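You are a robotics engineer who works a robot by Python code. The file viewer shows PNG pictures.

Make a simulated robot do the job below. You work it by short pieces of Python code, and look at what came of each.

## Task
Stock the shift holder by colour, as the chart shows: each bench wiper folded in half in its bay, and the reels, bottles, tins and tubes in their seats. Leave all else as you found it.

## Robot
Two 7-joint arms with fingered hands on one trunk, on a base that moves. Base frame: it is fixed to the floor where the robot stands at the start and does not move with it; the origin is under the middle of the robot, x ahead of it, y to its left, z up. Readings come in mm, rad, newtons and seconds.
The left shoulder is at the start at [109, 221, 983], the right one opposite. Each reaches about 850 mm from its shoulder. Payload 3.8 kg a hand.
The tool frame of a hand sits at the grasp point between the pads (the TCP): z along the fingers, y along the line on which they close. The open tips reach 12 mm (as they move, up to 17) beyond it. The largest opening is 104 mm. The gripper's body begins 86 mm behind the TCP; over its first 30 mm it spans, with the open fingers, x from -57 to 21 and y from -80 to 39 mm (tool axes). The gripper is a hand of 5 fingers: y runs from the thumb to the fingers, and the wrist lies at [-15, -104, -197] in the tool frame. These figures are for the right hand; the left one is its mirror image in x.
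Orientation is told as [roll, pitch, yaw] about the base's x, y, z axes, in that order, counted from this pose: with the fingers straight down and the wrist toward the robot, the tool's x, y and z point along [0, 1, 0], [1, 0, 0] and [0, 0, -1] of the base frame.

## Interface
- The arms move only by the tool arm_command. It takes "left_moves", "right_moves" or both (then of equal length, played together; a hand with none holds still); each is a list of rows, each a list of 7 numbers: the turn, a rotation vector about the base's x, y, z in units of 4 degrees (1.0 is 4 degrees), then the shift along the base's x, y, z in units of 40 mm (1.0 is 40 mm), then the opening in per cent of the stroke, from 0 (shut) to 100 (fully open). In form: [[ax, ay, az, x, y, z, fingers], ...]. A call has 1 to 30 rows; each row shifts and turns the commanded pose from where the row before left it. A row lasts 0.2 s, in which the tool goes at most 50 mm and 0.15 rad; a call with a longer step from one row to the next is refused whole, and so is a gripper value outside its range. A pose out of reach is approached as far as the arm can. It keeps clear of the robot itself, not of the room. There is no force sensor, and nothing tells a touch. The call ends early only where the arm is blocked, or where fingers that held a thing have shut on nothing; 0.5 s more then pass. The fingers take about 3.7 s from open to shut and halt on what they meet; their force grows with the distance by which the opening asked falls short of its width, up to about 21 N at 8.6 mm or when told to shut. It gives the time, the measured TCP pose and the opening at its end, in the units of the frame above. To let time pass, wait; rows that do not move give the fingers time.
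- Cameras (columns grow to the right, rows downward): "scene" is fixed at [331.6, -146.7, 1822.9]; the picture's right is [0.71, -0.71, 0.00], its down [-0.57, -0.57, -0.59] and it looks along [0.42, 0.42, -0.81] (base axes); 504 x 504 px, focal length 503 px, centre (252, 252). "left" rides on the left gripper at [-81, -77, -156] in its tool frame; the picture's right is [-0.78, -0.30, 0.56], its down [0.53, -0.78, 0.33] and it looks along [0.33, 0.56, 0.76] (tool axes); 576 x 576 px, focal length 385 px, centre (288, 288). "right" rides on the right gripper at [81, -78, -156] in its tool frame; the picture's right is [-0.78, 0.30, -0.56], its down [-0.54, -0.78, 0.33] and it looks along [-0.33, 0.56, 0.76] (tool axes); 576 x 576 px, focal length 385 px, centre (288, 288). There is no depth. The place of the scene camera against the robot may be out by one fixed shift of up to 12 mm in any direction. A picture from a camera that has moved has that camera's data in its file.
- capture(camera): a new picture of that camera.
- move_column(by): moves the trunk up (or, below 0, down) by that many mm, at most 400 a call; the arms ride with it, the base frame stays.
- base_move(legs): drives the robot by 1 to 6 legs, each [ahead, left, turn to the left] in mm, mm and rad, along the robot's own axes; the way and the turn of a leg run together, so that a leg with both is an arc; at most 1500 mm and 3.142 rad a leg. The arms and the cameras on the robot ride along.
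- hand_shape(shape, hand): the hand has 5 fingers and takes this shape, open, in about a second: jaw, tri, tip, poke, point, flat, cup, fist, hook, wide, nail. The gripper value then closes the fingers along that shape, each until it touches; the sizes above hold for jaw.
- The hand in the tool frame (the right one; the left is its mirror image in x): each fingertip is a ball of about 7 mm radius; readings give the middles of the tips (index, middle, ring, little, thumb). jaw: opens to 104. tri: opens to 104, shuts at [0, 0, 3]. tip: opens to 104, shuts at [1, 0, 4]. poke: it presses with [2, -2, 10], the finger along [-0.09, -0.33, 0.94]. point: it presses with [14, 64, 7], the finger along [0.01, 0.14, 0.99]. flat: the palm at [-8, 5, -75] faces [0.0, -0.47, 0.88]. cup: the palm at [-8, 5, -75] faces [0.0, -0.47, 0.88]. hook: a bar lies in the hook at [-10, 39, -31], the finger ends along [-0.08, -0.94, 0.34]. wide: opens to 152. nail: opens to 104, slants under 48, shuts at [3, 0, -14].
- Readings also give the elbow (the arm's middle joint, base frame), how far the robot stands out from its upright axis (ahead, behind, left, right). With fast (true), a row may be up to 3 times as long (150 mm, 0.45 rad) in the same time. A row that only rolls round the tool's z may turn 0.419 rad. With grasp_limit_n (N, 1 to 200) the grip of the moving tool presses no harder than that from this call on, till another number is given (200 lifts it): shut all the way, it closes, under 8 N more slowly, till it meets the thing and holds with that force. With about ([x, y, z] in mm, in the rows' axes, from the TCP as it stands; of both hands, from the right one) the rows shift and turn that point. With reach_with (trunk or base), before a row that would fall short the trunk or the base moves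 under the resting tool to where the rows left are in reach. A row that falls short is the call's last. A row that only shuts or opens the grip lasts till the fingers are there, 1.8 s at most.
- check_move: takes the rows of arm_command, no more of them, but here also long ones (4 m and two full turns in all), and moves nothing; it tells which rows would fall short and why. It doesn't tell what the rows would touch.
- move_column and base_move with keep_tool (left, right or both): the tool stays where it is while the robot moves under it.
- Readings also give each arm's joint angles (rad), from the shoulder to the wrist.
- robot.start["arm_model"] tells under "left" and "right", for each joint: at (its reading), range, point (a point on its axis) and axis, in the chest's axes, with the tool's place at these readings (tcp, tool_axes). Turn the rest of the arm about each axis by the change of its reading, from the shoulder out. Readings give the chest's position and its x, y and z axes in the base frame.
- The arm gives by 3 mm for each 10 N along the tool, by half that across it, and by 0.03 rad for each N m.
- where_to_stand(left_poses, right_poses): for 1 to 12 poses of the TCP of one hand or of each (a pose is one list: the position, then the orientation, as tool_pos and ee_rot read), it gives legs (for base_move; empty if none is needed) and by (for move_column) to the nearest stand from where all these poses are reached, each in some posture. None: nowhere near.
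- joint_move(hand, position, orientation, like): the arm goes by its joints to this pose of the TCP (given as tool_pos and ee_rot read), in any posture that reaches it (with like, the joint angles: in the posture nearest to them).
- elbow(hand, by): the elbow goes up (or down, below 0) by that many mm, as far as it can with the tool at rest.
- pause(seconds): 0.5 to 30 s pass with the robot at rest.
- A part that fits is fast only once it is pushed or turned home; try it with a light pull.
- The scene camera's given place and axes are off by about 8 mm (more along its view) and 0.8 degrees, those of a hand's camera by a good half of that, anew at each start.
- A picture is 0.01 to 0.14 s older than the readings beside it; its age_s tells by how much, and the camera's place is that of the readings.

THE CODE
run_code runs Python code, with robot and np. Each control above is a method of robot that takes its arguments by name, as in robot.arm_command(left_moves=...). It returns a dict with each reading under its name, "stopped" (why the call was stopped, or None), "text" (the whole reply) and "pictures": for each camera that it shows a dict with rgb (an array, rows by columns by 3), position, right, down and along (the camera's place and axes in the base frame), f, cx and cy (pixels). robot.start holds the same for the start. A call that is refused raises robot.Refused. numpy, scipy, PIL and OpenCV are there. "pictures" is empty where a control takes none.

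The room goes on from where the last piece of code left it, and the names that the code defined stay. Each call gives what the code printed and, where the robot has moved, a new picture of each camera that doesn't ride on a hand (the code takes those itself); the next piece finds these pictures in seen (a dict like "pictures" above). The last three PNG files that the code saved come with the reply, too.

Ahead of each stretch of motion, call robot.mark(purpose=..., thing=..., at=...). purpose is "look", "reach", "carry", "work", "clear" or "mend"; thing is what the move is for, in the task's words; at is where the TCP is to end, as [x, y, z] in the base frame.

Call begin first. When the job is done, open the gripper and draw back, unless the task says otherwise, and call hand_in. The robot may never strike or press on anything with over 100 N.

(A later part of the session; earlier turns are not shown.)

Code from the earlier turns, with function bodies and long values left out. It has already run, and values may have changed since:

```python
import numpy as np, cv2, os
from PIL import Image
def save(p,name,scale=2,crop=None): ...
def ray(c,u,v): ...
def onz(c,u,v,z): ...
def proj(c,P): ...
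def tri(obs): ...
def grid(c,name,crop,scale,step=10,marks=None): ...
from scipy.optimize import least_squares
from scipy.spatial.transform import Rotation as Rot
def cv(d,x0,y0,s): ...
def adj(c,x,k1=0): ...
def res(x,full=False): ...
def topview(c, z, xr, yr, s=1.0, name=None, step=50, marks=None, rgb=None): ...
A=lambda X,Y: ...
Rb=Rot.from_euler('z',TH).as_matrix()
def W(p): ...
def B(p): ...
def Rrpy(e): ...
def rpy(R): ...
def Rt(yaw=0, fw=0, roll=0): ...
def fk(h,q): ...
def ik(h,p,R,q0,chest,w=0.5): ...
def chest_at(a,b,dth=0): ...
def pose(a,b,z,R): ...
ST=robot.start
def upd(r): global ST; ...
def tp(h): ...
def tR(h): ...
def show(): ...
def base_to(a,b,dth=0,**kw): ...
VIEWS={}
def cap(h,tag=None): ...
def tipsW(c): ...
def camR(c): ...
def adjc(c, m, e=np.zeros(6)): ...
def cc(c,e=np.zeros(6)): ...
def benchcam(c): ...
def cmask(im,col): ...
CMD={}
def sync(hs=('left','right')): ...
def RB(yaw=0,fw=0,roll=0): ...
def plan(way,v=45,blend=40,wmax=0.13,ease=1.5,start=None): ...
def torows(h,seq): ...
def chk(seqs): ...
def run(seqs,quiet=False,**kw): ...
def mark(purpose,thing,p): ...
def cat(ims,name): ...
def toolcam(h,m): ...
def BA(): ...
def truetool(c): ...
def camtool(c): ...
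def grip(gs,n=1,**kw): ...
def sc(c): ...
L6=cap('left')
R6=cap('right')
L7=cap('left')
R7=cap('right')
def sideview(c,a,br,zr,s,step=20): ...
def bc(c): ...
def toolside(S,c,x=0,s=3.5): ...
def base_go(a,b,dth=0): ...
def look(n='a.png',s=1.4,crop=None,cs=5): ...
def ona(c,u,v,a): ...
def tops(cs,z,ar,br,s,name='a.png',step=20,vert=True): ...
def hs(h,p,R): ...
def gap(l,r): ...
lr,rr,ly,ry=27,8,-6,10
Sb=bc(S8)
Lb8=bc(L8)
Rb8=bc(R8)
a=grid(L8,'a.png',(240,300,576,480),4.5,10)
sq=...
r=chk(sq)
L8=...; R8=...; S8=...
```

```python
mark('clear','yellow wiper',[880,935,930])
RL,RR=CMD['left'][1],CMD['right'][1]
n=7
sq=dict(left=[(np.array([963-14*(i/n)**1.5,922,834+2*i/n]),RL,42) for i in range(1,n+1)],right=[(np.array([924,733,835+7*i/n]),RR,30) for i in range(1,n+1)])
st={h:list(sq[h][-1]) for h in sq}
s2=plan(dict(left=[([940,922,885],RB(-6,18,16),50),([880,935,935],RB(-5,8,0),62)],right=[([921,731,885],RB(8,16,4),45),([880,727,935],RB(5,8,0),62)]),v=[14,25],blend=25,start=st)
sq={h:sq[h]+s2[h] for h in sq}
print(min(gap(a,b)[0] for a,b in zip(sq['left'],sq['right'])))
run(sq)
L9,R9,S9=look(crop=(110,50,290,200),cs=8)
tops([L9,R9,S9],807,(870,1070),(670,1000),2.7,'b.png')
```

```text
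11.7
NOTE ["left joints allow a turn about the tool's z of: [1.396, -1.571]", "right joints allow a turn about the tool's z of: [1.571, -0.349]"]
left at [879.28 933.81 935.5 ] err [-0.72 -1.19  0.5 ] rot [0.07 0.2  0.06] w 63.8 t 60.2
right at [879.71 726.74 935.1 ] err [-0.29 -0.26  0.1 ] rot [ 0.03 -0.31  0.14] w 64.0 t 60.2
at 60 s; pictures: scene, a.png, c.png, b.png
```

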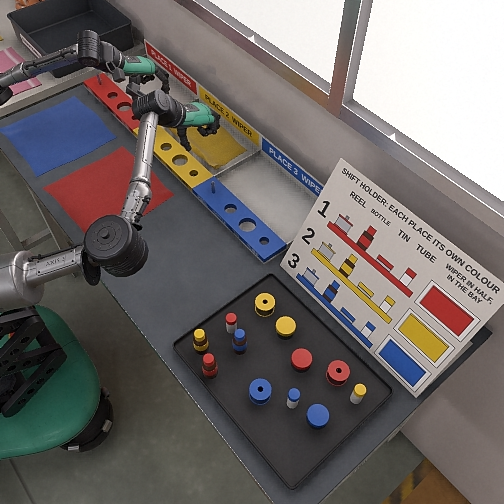

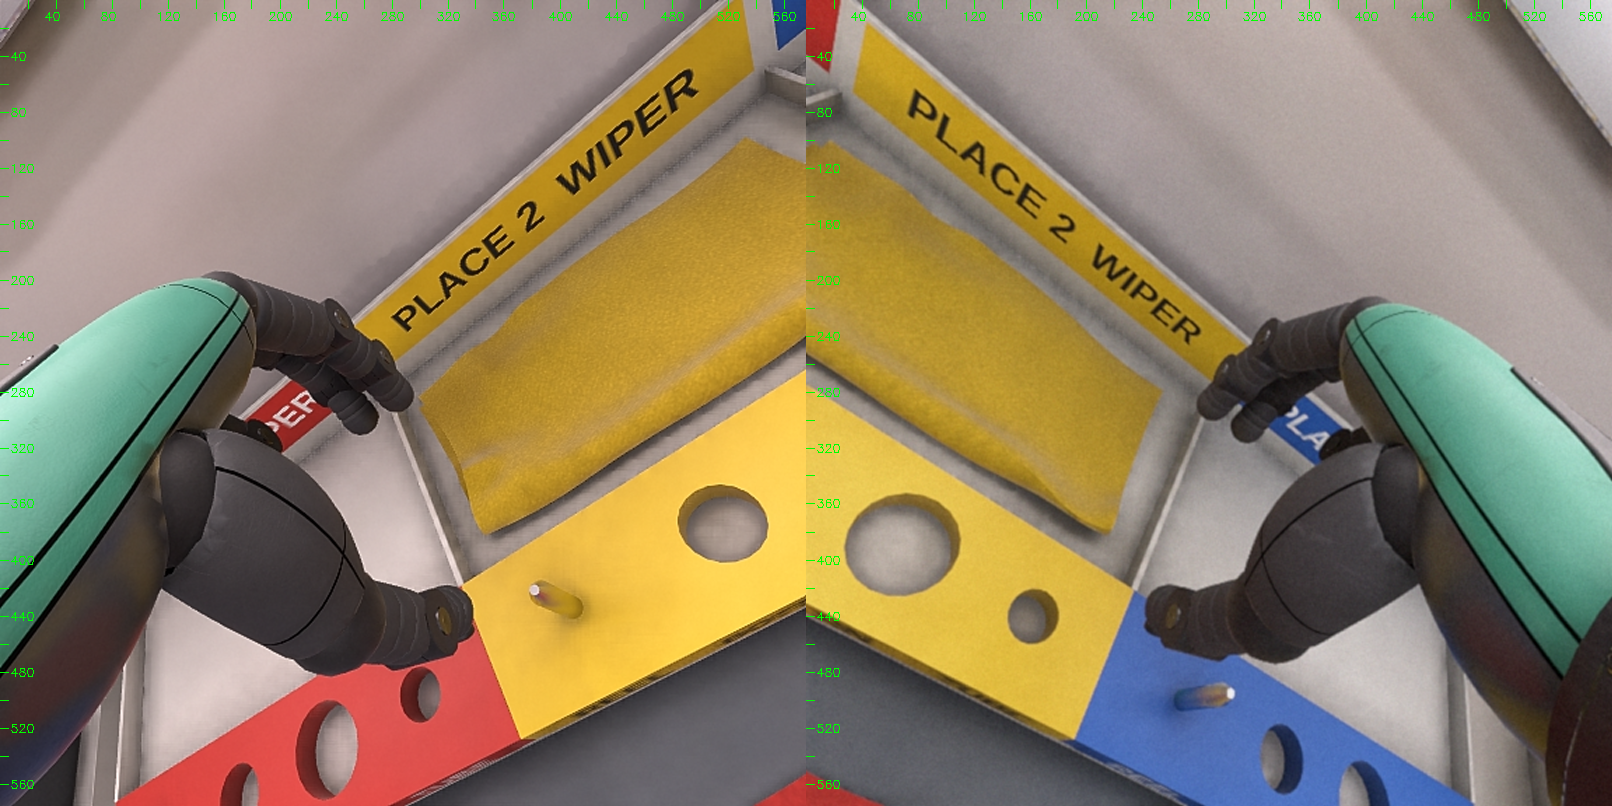

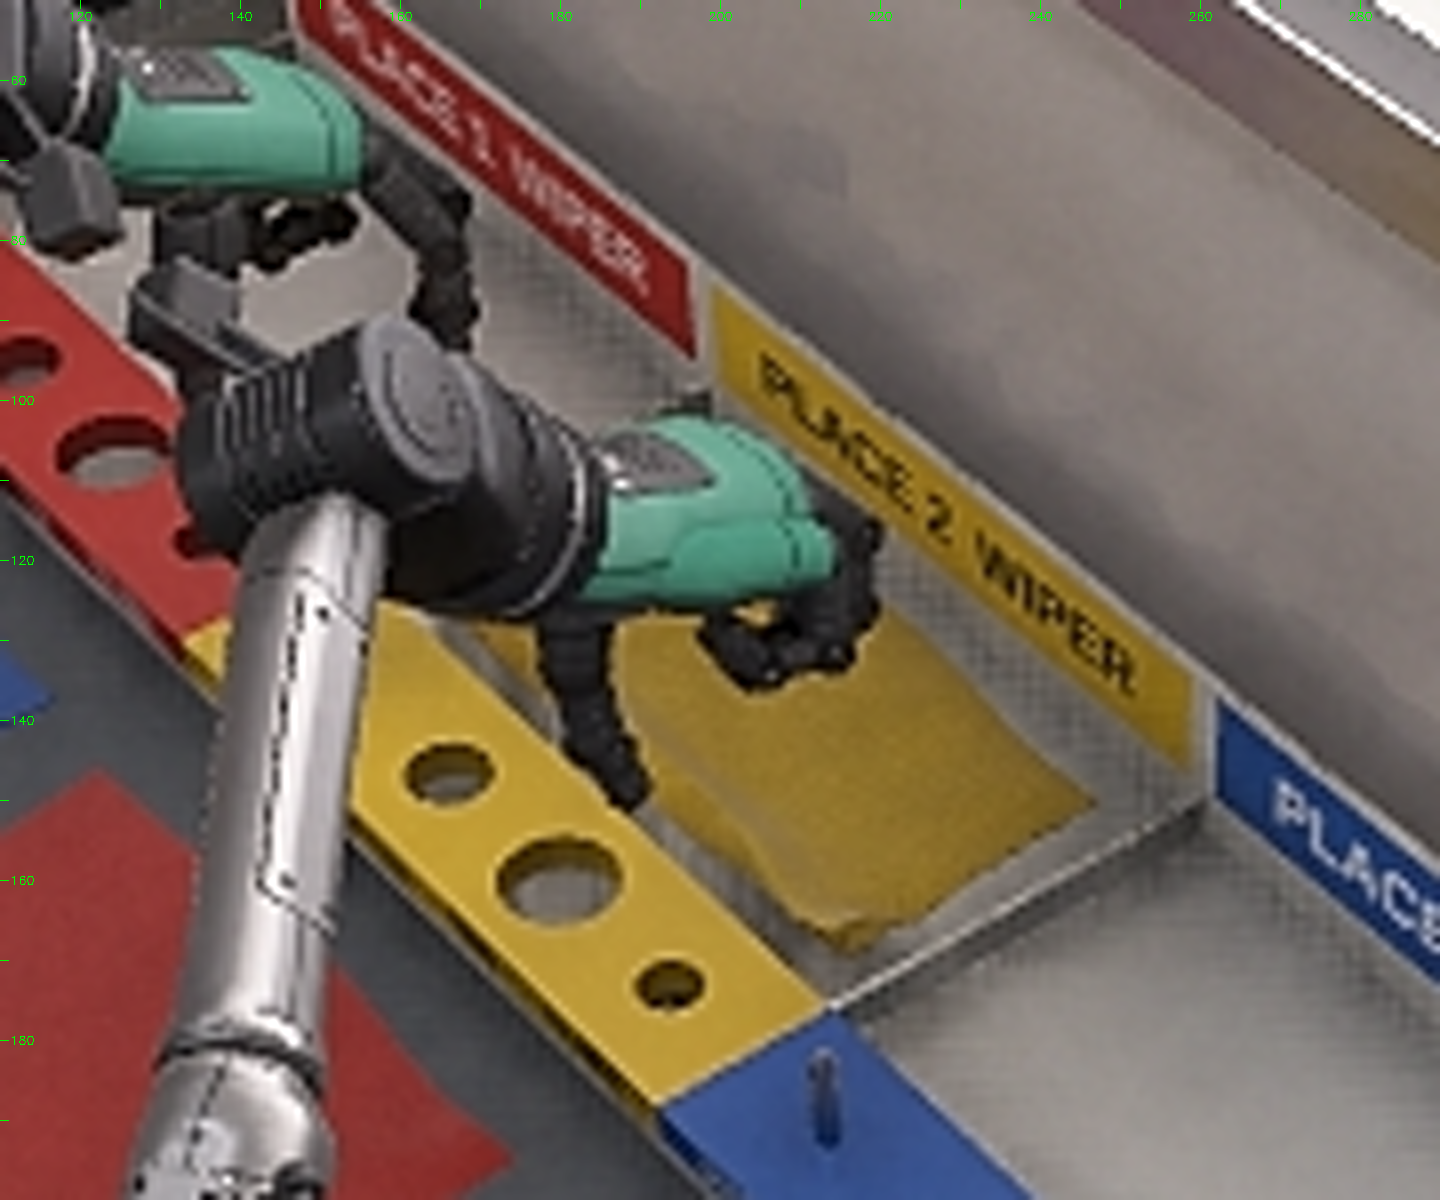

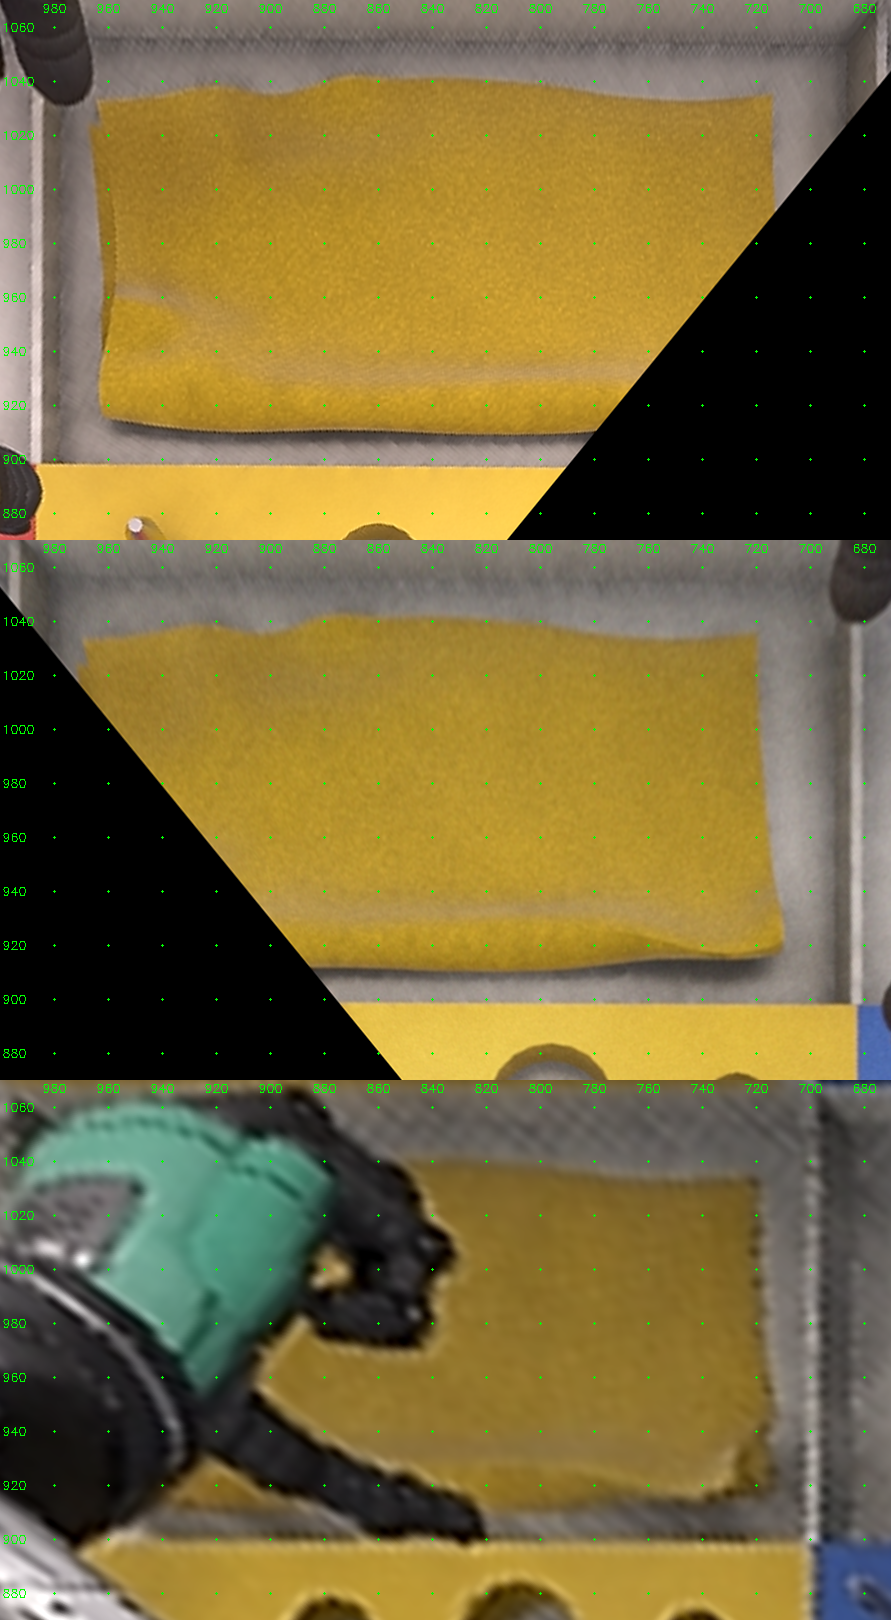

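```python
from scipy.ndimage import map_coordinates, gaussian_filter
VIEWS.update(L6=L6,R6=R6,L7=L7,R7=R7,L9=L9,R9=R9)
# holder model: a0,b0,yaw,z0,pitch,half width, offsets of tube,tin,bottle,pin, radii of tube,tin,bottle, pin top z
HM=np.array([853.7,392.5,0.003,822.2,293.6,35.5,42.6,107.7,175.6,247.0,12.2,22.5,16.3,861.])
COL='byr'
def hpt(m,da,db,z=0):
    c,s=np.cos(m[2]),np.sin(m[2]); da=np.asarray(da,float);db=np.asarray(db,float)
    return np.stack([m[0]+c*da+s*db,m[1]-s*da+c*db,m[3]+z+0*da],-1)
def seat(col,kind,m=None):
    m=HM if m is None else m
    return hpt(m,0,COL.index(col)*m[4]+m[6+['tube','tin','bot','reel'].index(kind)])
def hsamples(m):
    P=[];Q=[];c=[];tag=[]
    for k in range(3):
        for j in range(3):
            t=np.linspace(0,2*np.pi,48,endpoint=False)
            for r,L_ in((m[10+j],P),(m[10+j]+1,Q)): L_.append(hpt(m,r*np.cos(t),k*m[4]+m[6+j]+r*np.sin(t)))
            c+=[k]*48; tag+=[k*10+j]*48
        s=np.linspace(0.03,0.97,40)*m[4]+k*m[4]
        for sg in(1,-1):
            P.append(hpt(m,np.full(40,sg*m[5]),s));Q.append(hpt(m,np.full(40,sg*(m[5]-1)),s));c+=[k]*40; tag+=[k*10+5]*40
        a=np.linspace(-.85,.85,12)*m[5]
        for e,sg in((0,1),(1,-1)):
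            if (k,e) in((0,0),(2,1)): continue
            P.append(hpt(m,a,np.full(12,(k+e)*m[4])));Q.append(hpt(m,a,np.full(12,(k+e)*m[4]+sg)));c+=[k]*12; tag+=[k*10+6]*12
    return np.vstack(P),np.vstack(Q),np.array(c),np.array(tag)
def normals(c,P,Q):
    # image normal of the curve, pointing to the side of Q
    d=Q-P; T=np.c_[-d[:,1],d[:,0],0*d[:,0]]; u=proj(c,P); t=proj(c,P+T*0.2)-u; t/=np.linalg.norm(t,axis=1)[:,None]
    n=np.c_[-t[:,1],t[:,0]]; n*=np.sign(((proj(c,Q)-u)*n).sum(1))[:,None]; return u,n
def findedges(rgb,u,n,R,cols=None,thr=6,sig=0.7):
    im=gaussian_filter(rgb.astype(float),(sig,sig,0)); s=np.arange(-R-4,R+4.01,0.25)
    xy=u[:,None]+n[:,None]*s[None,:,None]
    pr=np.stack([map_coordinates(im[...,k],[xy[...,1]-.5,xy[...,0]-.5],order=1,mode='nearest') for k in range(3)],-1)
    g=np.zeros(pr.shape[:2]); g[:,3:-3]=np.linalg.norm(pr[:,6:]-pr[:,:-6],axis=2)/1.5
    ok=np.abs(s)[None]<=R
    if cols is not None:
        mk=np.zeros(g.shape,bool)
        for col in 'byr':
            w=np.array(cols)==col
            if w.any(): mk[w]=cmask(pr[w],col)
        side=np.zeros_like(mk); side[:,:-12]=mk[:,12:]&mk[:,8:-4]; ok=ok&side
    pk=np.zeros(g.shape,bool); pk[:,1:-1]=(g[:,1:-1]>=g[:,2:])&(g[:,1:-1]>=g[:,:-2])
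    sc_=np.where(ok&pk,g*np.exp(-(s/R)**2*0.7)[None],0); i=sc_.argmax(1); r=np.arange(len(u))
    w=np.clip(i[:,None]+np.arange(-4,5)[None],0,len(s)-1); gg=np.maximum(g[r[:,None],w]-0.6*g[r,i][:,None],1e-9); off=(gg*s[w]).sum(1)/gg.sum(1)
    H,Wd=rgb.shape[:2]; good=(sc_[r,i]>thr)&(u[:,0]>R+3)&(u[:,0]<Wd-R-3)&(u[:,1]>R+3)&(u[:,1]<H-R-3)
    return u+n*off[:,None],good
def shiftcam(c,e,piv):
    Rm=Rot.from_rotvec(e[3:]).as_matrix(); d=dict(c); d['position']=piv+Rm@(c['position']-piv)+e[:3]
    for k in('right','down','along'): d[k]=Rm@c[k]
    return d
def hobs(c,m,R):
    P,Q,k,tag=hsamples(m); fr=((P-c['position'])@c['along'])>40
    u,n=normals(c,P,Q); u[~fr]=-100
    e,good=findedges(c['rgb'],u,n,R,[COL[i] for i in k]); return np.where(good&fr)[0],e,n
def localize(c0,m=None,sp=3.,sr=0.004,Rs=(9,5,2.5,2)):
    m=HM if m is None else m
    c=bc(c0); piv=B(c0['tp']) if 'tp' in c0 else c['position']; e=np.zeros(6); P=hsamples(m)[0]
    for R in Rs:
        i,uv,n=hobs(shiftcam(c,e,piv),m,R)
        f=lambda e:np.r_[((proj(shiftcam(c,e,piv),P[i])-uv[i])*n[i]).sum(1)/0.6,e[:3]/sp,e[3:]/sr]
        s=least_squares(f,e,loss='cauchy',f_scale=max(1.,R/3),x_scale=[1,1,1,.003,.003,.003]); e=s.x
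    r=s.fun[:len(i)]*0.6
    return shiftcam(c,e,piv),e,(len(i),round(float(np.median(abs(r))),2))
vs=['L0','L1','R1','L2','R2','L6','R6','L7','R7','L9','R9']; E={}
for v in vs:
    c,E[v],q=localize(VIEWS[v]); print(v,E[v][:3],np.degrees(E[v][3:]),q)
PINS=[('L9','y',(535/1.4,590/1.4)),('R9','b',((1230-806)/1.4,692/1.4)),('L1','b',(1267/2.5,171/2.5)),('R1','b',(223/2.5,279/2.5)),('L2','b',(331/2,234/2))]
def fitmodel(vs,E,m,Rs=(3,2)):
    CB={v:bc(VIEWS[v]) for v in vs}; pv={v:B(VIEWS[v]['tp']) if 'tp' in VIEWS[v] else CB[v]['position'] for v in vs}
    for R in Rs:
        O={v:hobs(shiftcam(CB[v],E[v],pv[v]),m,R) for v in vs}
        def f(x):
            P=hsamples(x[:14])[0]; r=[]
            for j,v in enumerate(vs):
                e=x[14+6*j:][:6]; c=shiftcam(CB[v],e,pv[v]); i,uv,n=O[v]
                r+=[((proj(c,P[i])-uv[i])*n[i]).sum(1)/0.6,e[:3]/2,e[3:]/0.004]
                for vv,col,w in PINS:
                    if vv==v: p=seat(col,'reel',x[:14]); p[2]=x[13]; r.append((proj(c,p)-w)/0.6)
            r.append([(x[4]-293.6)/0.3,(x[3]-822.2)/.3,(x[2]-0.003)/0.001])
            return np.concatenate(r)
        s=least_squares(f,np.r_[m,np.concatenate([E[v] for v in vs])],loss='cauchy',x_scale=np.r_[1,1,.003,np.ones(11),np.tile([1,1,1,.003,.003,.003],len(vs))])
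        m=s.x[:14]; E={v:s.x[14+6*j:][:6] for j,v in enumerate(vs)}
    for v in vs:
        c=shiftcam(CB[v],E[v],pv[v]); i,uv,n=O[v]; print(v,E[v][:3],np.degrees(E[v][3:]),len(i),np.median(abs(((proj(c,hsamples(m)[0][i])-uv[i])*n[i]).sum(1))).round(2),
          [(proj(c,np.r_[seat(col,'reel',m)[:2],m[13]])-w).round(1).tolist() for vv,col,w in PINS if vv==v])
    return m,E
HM,E=fitmodel(vs,E,HM); print(np.round(HM,4).tolist())
c=localize(L9)[0]; i,uv,n=hobs(c,HM,2)
grid(L9,'a.png',(150,250,576,576),3.5,20,proj(c,hsamples(HM)[0][i]));
```

```text
L0 [-0.25  0.57 -0.15] [-0.06 -0.02 -0.03] (174, 0.18)
L1 [1.7  0.61 0.78] [-0.22  0.43 -0.08] (339, 0.25)
R1 [0.95 1.38 0.05] [-0.28 -0.08 -0.22] (270, 0.29)
L2 [ 4.6   0.99 -1.76] [-0.1   0.02  0.01] (141, 0.16)
R2 [ 0.86  0.1  -0.25] [-0.19 -0.05  0.05] (175, 0.32)
L6 [ 3.4   1.65 -0.86] [-0.41  0.19 -0.21] (256, 0.24)
R6 [0.68 1.74 0.27] [-0.35 -0.06 -0.31] (250, 0.31)
L7 [2.5  0.44 1.11] [-0.23  0.39  0.02] (232, 0.26)
R7 [0.8  1.03 0.05] [-0.29 -0.08 -0.18] (290, 0.31)
L9 [ 3.94  1.06 -2.88] [0.05 1.21 0.21] (261, 0.34)
R9 [ 3.39 -1.98  0.57] [0.1  2.01 0.17] (270, 0.39)
L0 [-1.14  0.21 -0.46] [-0.07 -0.07 -0.  ] 173 0.07 []
L1 [-0.38  0.08 -0.41] [-0.14  0.05 -0.  ] 334 0.07 [[-0.3, 0.6]]
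R1 [-0.77  0.   -0.25] [-0.11 -0.26 -0.1 ] 271 0.09 [[0.1, 0.5]]
L2 [ 1.41  0.21 -0.13] [-0.09  0.08  0.06] 141 0.06 [[-2.6, -1.0]]
R2 [-0.22  0.07 -0.37] [-0.19 -0.14  0.03] 176 0.12 []
L6 [ 1.35 -0.21 -0.38] [-0.16  0.06  0.09] 255 0.06 []
R6 [-0.42  0.19 -0.27] [-0.14 -0.21 -0.07] 250 0.1 []
L7 [ 1.36 -0.79 -0.23] [-0.13  0.08  0.15] 232 0.07 []
R7 [-0.58  0.19 -0.25] [-0.18 -0.24 -0.09] 292 0.11 []
L9 [ 0.85  1.4  -1.83] [-0.17  0.21  0.14] 265 0.13 [[-0.0, 0.3]]
R9 [-0.5  -1.69 -0.76] [-0.5   0.1  -0.12] 271 0.09 [[0.1, 1.4]]
[852.8683, 392.7032, 0.0028, 822.3108, 293.6803, 35.8686, 42.0461, 106.9616, 174.9597, 246.8195, 11.9029, 21.9164, 15.9217, 861.8359]
at 60 s; pictures: a.png
```

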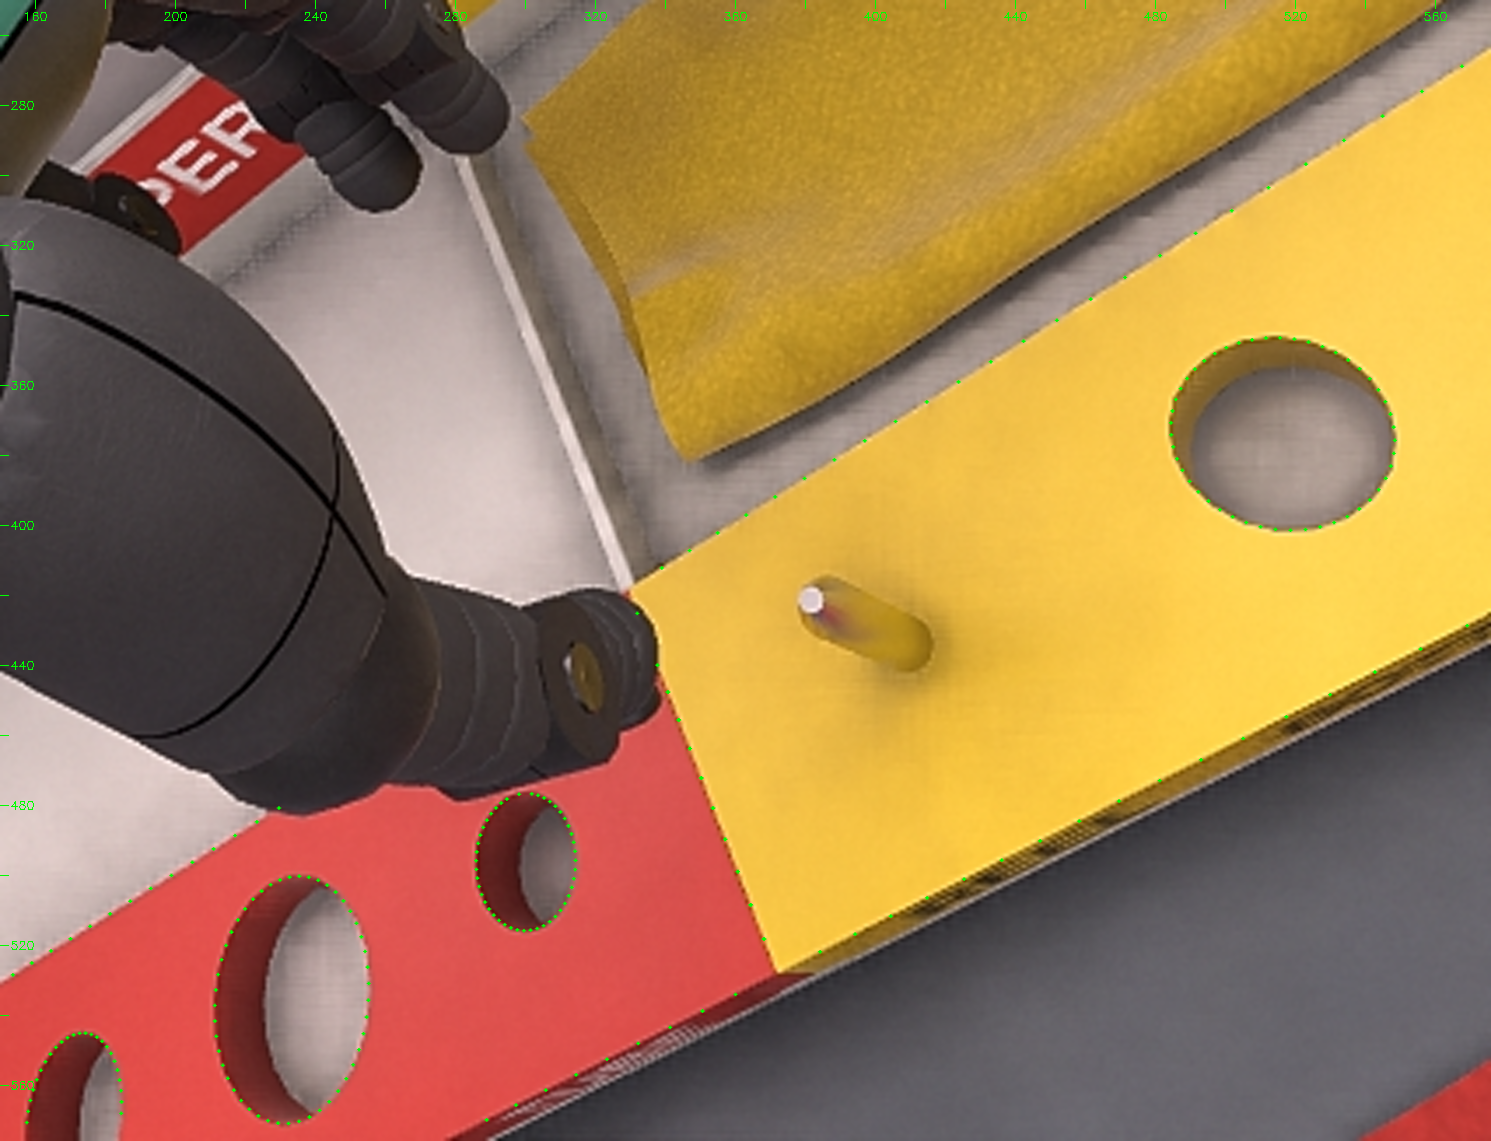

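```python
HM=np.array([852.87,392.5,0.0028,822.3,293.9,35.9,42,107,175,247,11.92,21.92,15.92,862.2])
def offs(c0,pr=True):
    c,e,q=localize(c0); p,R=truetool(c); o=p-B(c0['tp']); dr=np.degrees(Rot.from_matrix(R@(Rb.T@c0['tR']).T).as_rotvec())
    if pr: print(c0['cam'],'true',p,'true-told',o,'rot',dr,q)
    return c,p,R
mark('reach','red wiper',[645,929,830])
sq=plan(dict(left=[([700,929,900],RB(-3),62),([645,929,860],None,62),([645,929,828],None,62)],right=[([705,729,900],RB(7),62),([651.5,729,860],None,62),([651.5,729,828],None,62)]),v=[42,30,18],blend=[50,20,1])
print(min(gap(a,b)[0] for a,b in zip(sq['left'],sq['right'])))
run(sq)
La,Ra,Sa=look()
cl,pl,_=offs(La);cr,pr,_=offs(Ra)
def topsb(cs,z,ar,br,s,name='b.png',step=20,vert=False):
    ims=[]
    for c in cs:
        topview(c,z,ar,br,s,name,step=step); ims.append(np.array(Image.open(name)))
    Image.fromarray(np.vstack(ims) if vert else np.hstack(ims)).save(name)
topsb([cl,cr],802.3,(500,800),(680,980),2.6)
```

```text
17.7
NOTE ["left joints allow a turn about the tool's z of: [4.014, -2.269]", "right joints allow a turn about the tool's z of: [5.411, -0.698]"]
left at [644.99 928.33 829.1 ] err [-0.01 -0.67  1.1 ] rot [ 0.11 -0.01 -0.06] w 64.0 t 62.7
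right at [651.11 728.39 828.8 ] err [-0.39 -0.61  0.8 ] rot [ 0.13 -0.16 -0.03] w 64.2 t 62.7
left true [644.39 931.22 827.55] true-told [-0.6   2.89 -1.55] rot [-0.01  0.11  0.35] (165, 0.07)
right true [651.3  725.07 830.13] true-told [ 0.19 -3.33  1.33] rot [-0.22 -0.34 -0.03] (232, 0.18)
at 63 s; pictures: scene, a.png, b.png
```

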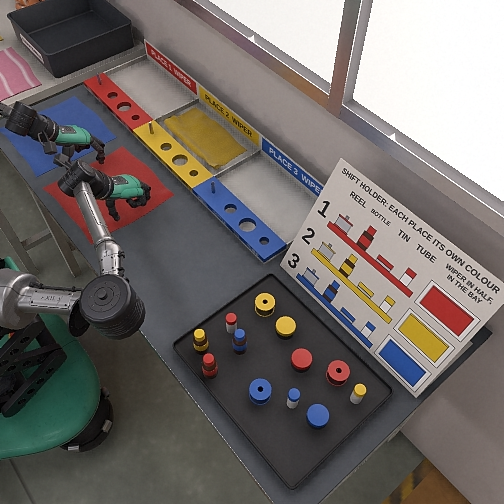

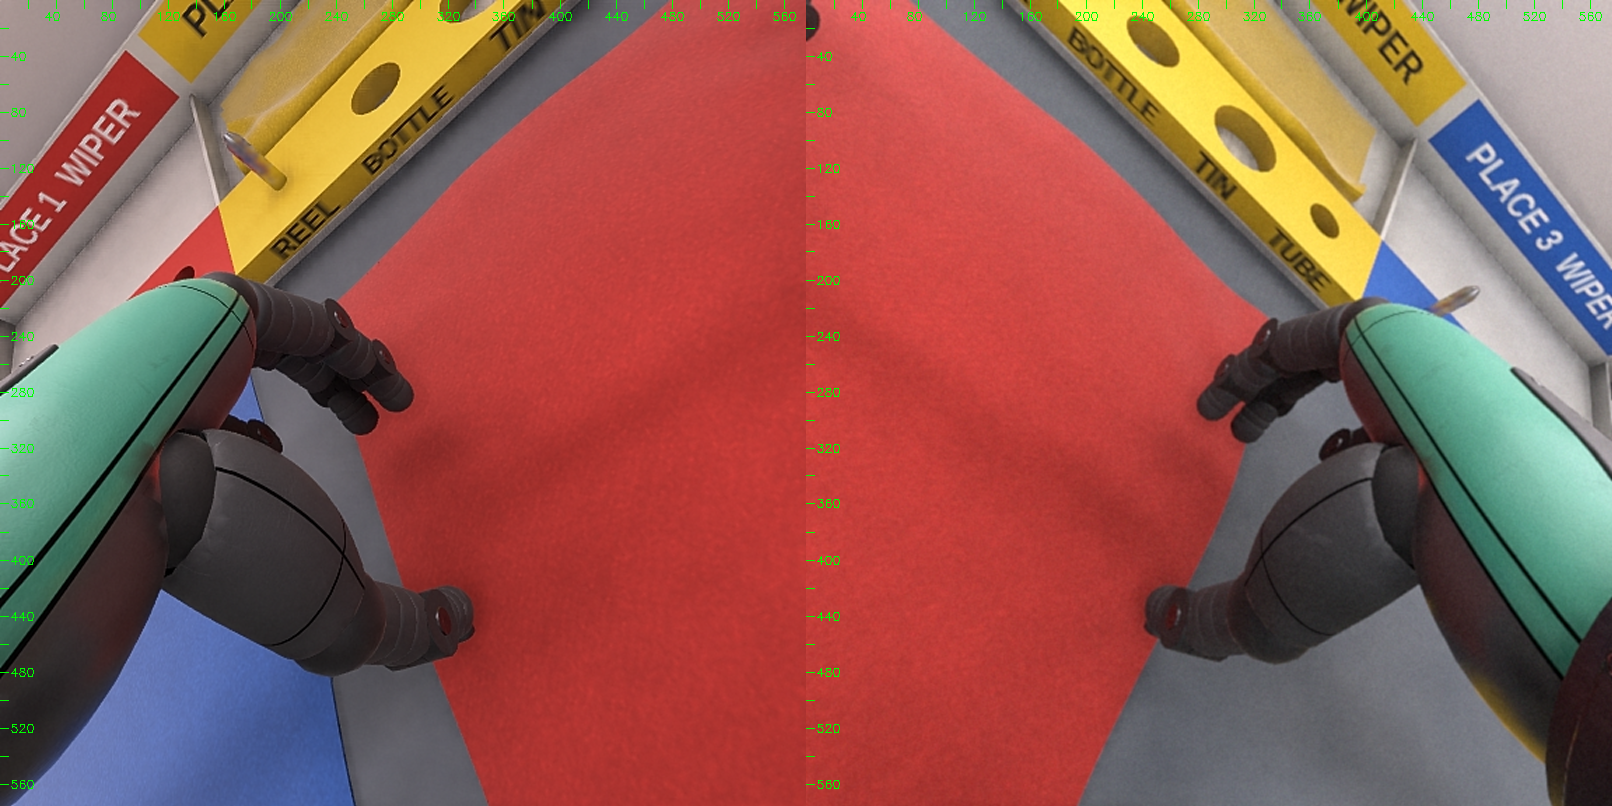

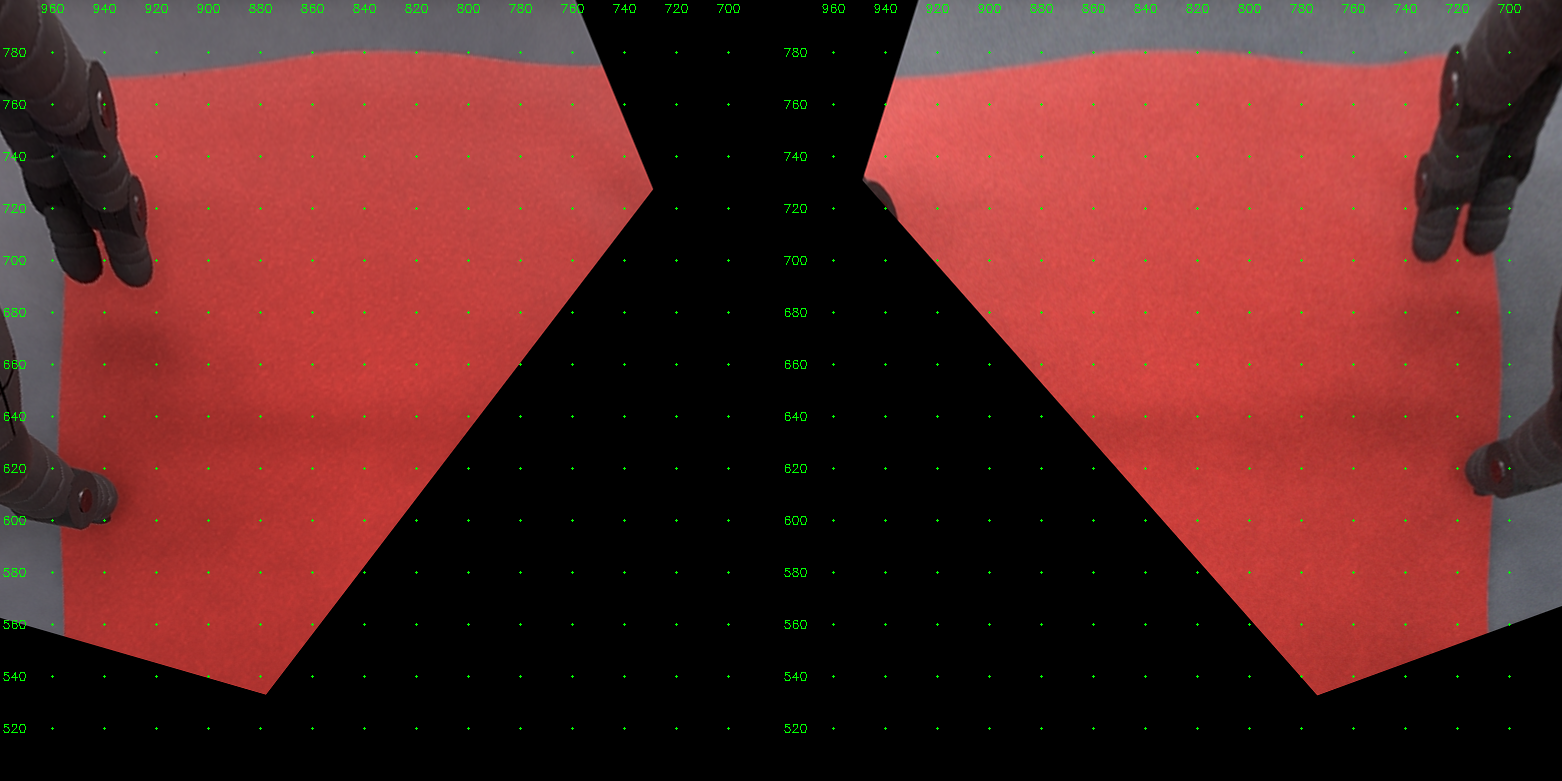

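```python
mark('work','red wiper',[646,928,810])
sq=plan(dict(left=[([646,928,816],None,62),([646,928,809.3],None,62)],right=[([652.5,732,815],None,62),([652.5,732,808.3],None,62)]),v=[9,4],blend=3)
run(sq)
grip(dict(left=30,right=30),n=1)
for h in('left','right'): print(ST[h+'_fingertips'])
La,Ra,Sa=look()
topsb([localize(La)[0],localize(Ra)[0]],802.3,(500,800),(680,980),2.6)
topsb([bc(Sa)],802.3,(500,800),(680,980),2.6,'c.png')
```

```text
NOTE ["left joints allow a turn about the tool's z of: [4.189, -1.745]", "right joints allow a turn about the tool's z of: [5.411, -0.698]"]
left at [645.94 926.93 812.5 ] err [-0.06 -1.07  3.2 ] rot [-0.02 -0.29 -0.17] w 64.0 t 63.9
right at [652.36 731.84 811.8 ] err [-0.14 -0.16  3.5 ] rot [ 0.15 -0.27 -0.03] w 64.2 t 63.9
NOTE ["left joints allow a turn about the tool's z of: [4.189, -1.745]", "right joints allow a turn about the tool's z of: [5.411, -0.698]"]
left at [645.83 927.01 810.4 ] err [-0.17 -0.99  1.1 ] rot [ 0.    0.   -0.06] w 20.7 t 65.4
right at [652.15 732.02 810.2 ] err [-0.35  0.02  1.9 ] rot [ 0.13 -0.16 -0.03] w 17.3 t 65.4
[[-7.8, 10.2, 0.9], [8.5, 12.3, 1.3], [24.3, -7.6, -59.1], [35.8, -6.2, -67.2], [-0.5, -7.3, -1.0]]
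[[7.4, 11.4, 1.9], [-8.4, 13.1, 2.2], [-25.1, -5.6, -61.6], [-35.9, -6.3, -68.8], [1.1, -9.0, -0.9]]
at 66 s; pictures: scene, a.png, b.png, c.png
```

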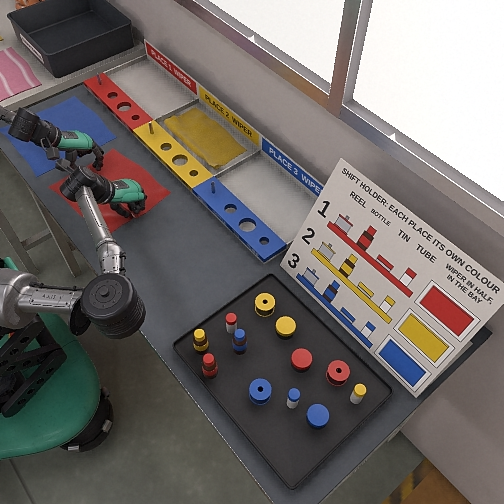

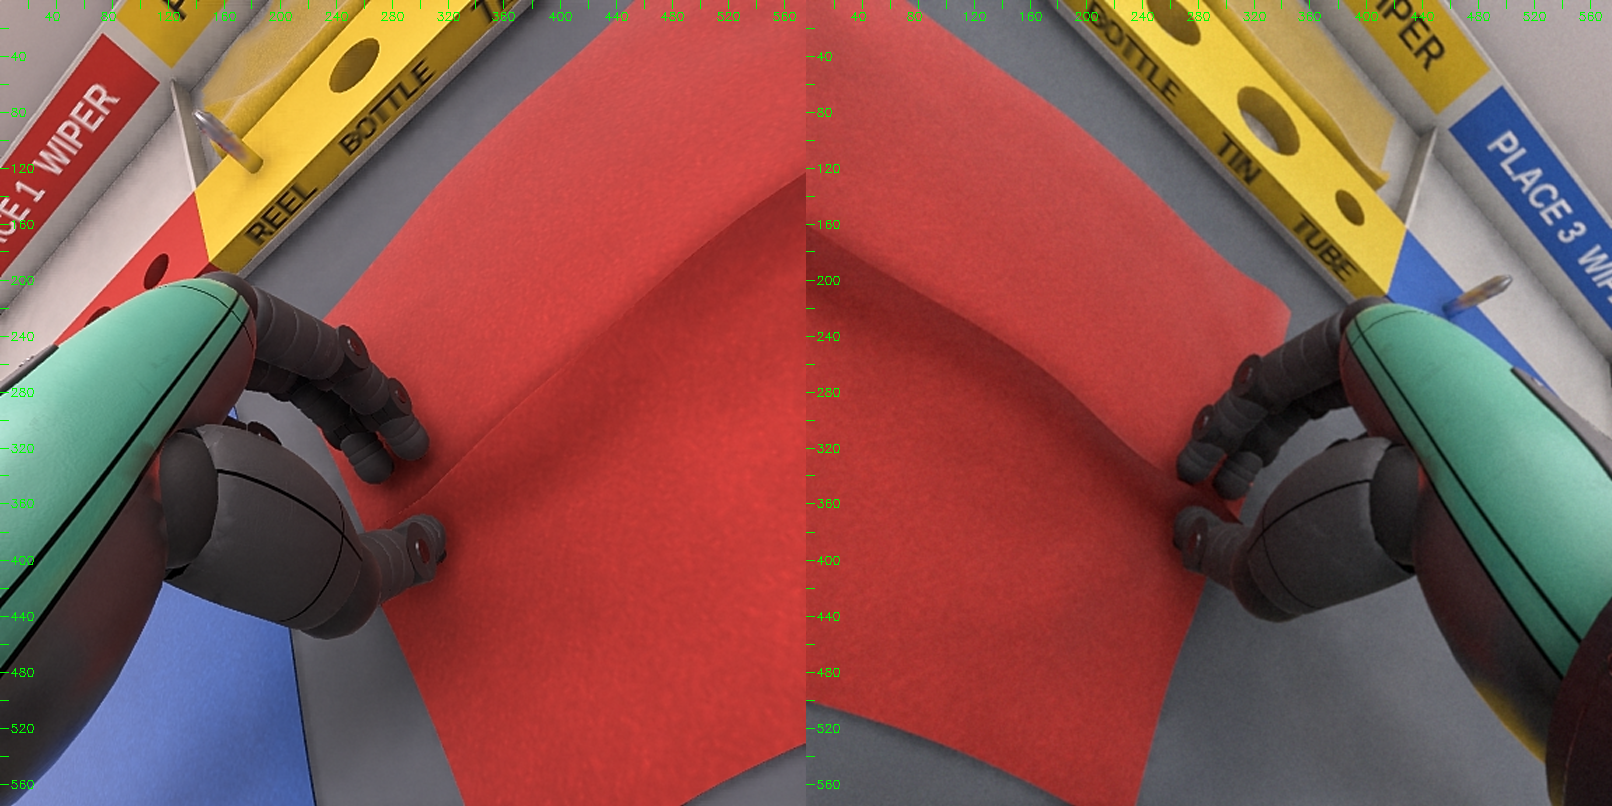

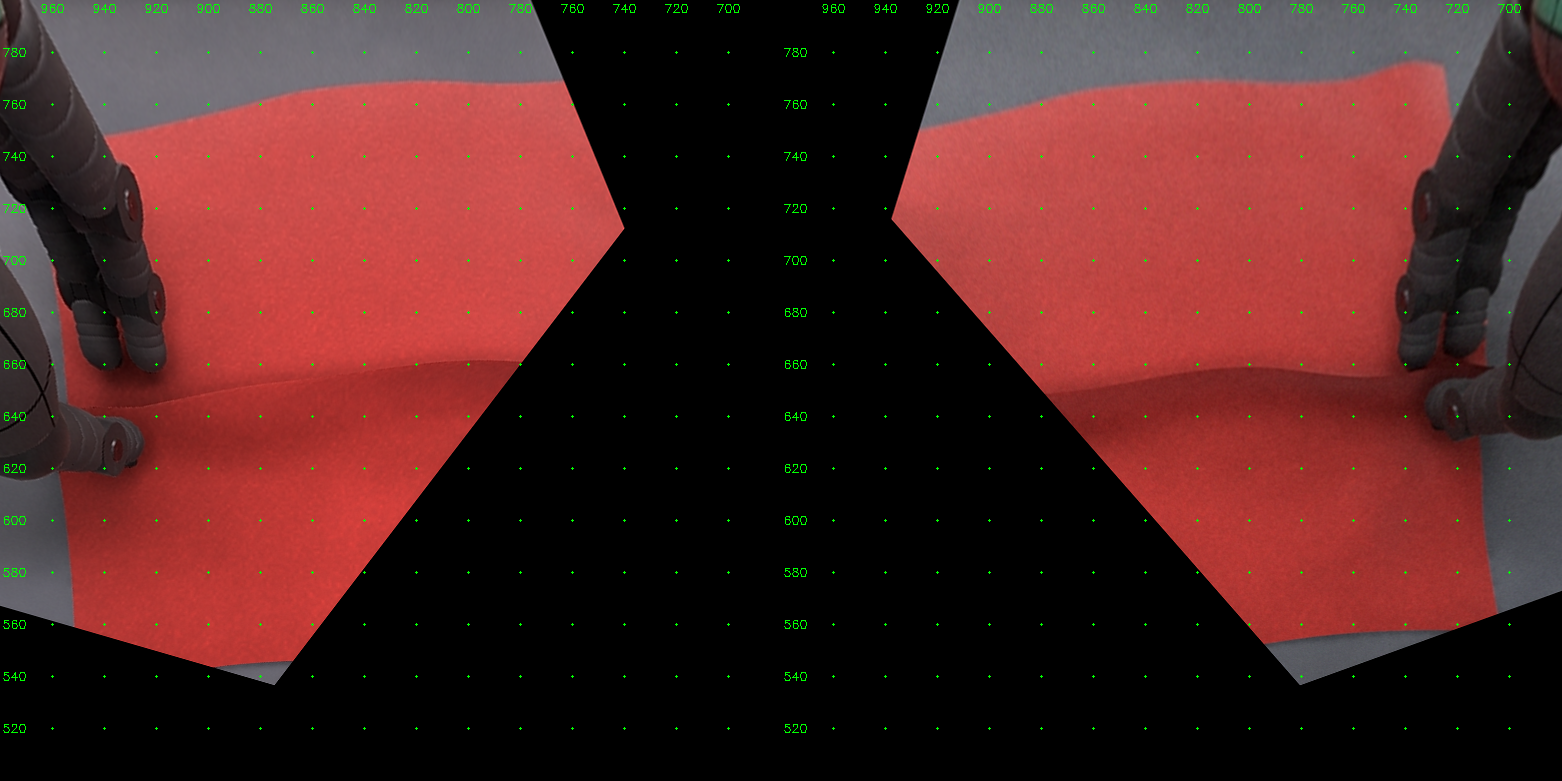

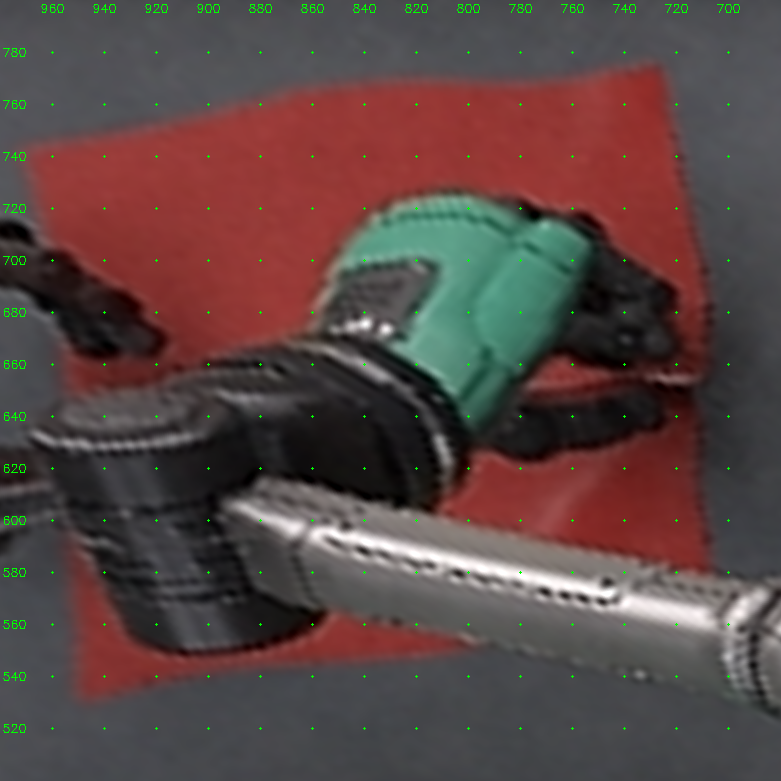

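```python
mark('mend','red wiper',[643,928,818])
RL,RR=CMD['left'][1],CMD['right'][1]
n=8
sq=dict(left=[(np.array([646,928,816.]),RL,30)]+[(np.array([646-3*i/n,928,818.]),RL,48) for i in range(1,n+1)],
        right=[(np.array([652.5,732,815.]),RR,30)]+[(np.array([652.5+11.5*(i/n)**2,733,817.]),RR,57) for i in range(1,n+1)])
run(sq)
for h in('left','right'): print(ST[h+'_fingertips'])
La,Ra,Sa=look()
topsb([localize(La)[0],localize(Ra)[0]],802.3,(500,800),(680,980),2.6)
topsb([bc(Sa)],802.3,(500,800),(680,980),2.6,'c.png')
```

```text
NOTE ["left joints allow a turn about the tool's z of: [4.189, -1.745]", "right joints allow a turn about the tool's z of: [5.411, -0.698]"]
left at [642.36 926.55 818.8 ] err [-0.64 -1.45  0.8 ] rot [ 0.    0.   -0.17] w 50.5 t 68.1
right at [664.33 732.79 818.  ] err [ 0.33 -0.21  1.  ] rot [ 0.13 -0.16 -0.03] w 57.6 t 68.1
[[-8.7, 32.3, 3.9], [8.8, 33.2, 4.2], [24.8, -7.5, -55.7], [36.4, -8.0, -62.2], [0.4, -33.0, 3.3]]
[[9.8, 36.8, 3.8], [-9.1, 35.9, 4.0], [-24.2, -6.8, -55.5], [-37.4, -7.8, -60.9], [0.1, -37.6, 3.2]]
at 68 s; pictures: scene, a.png, b.png, c.png
```

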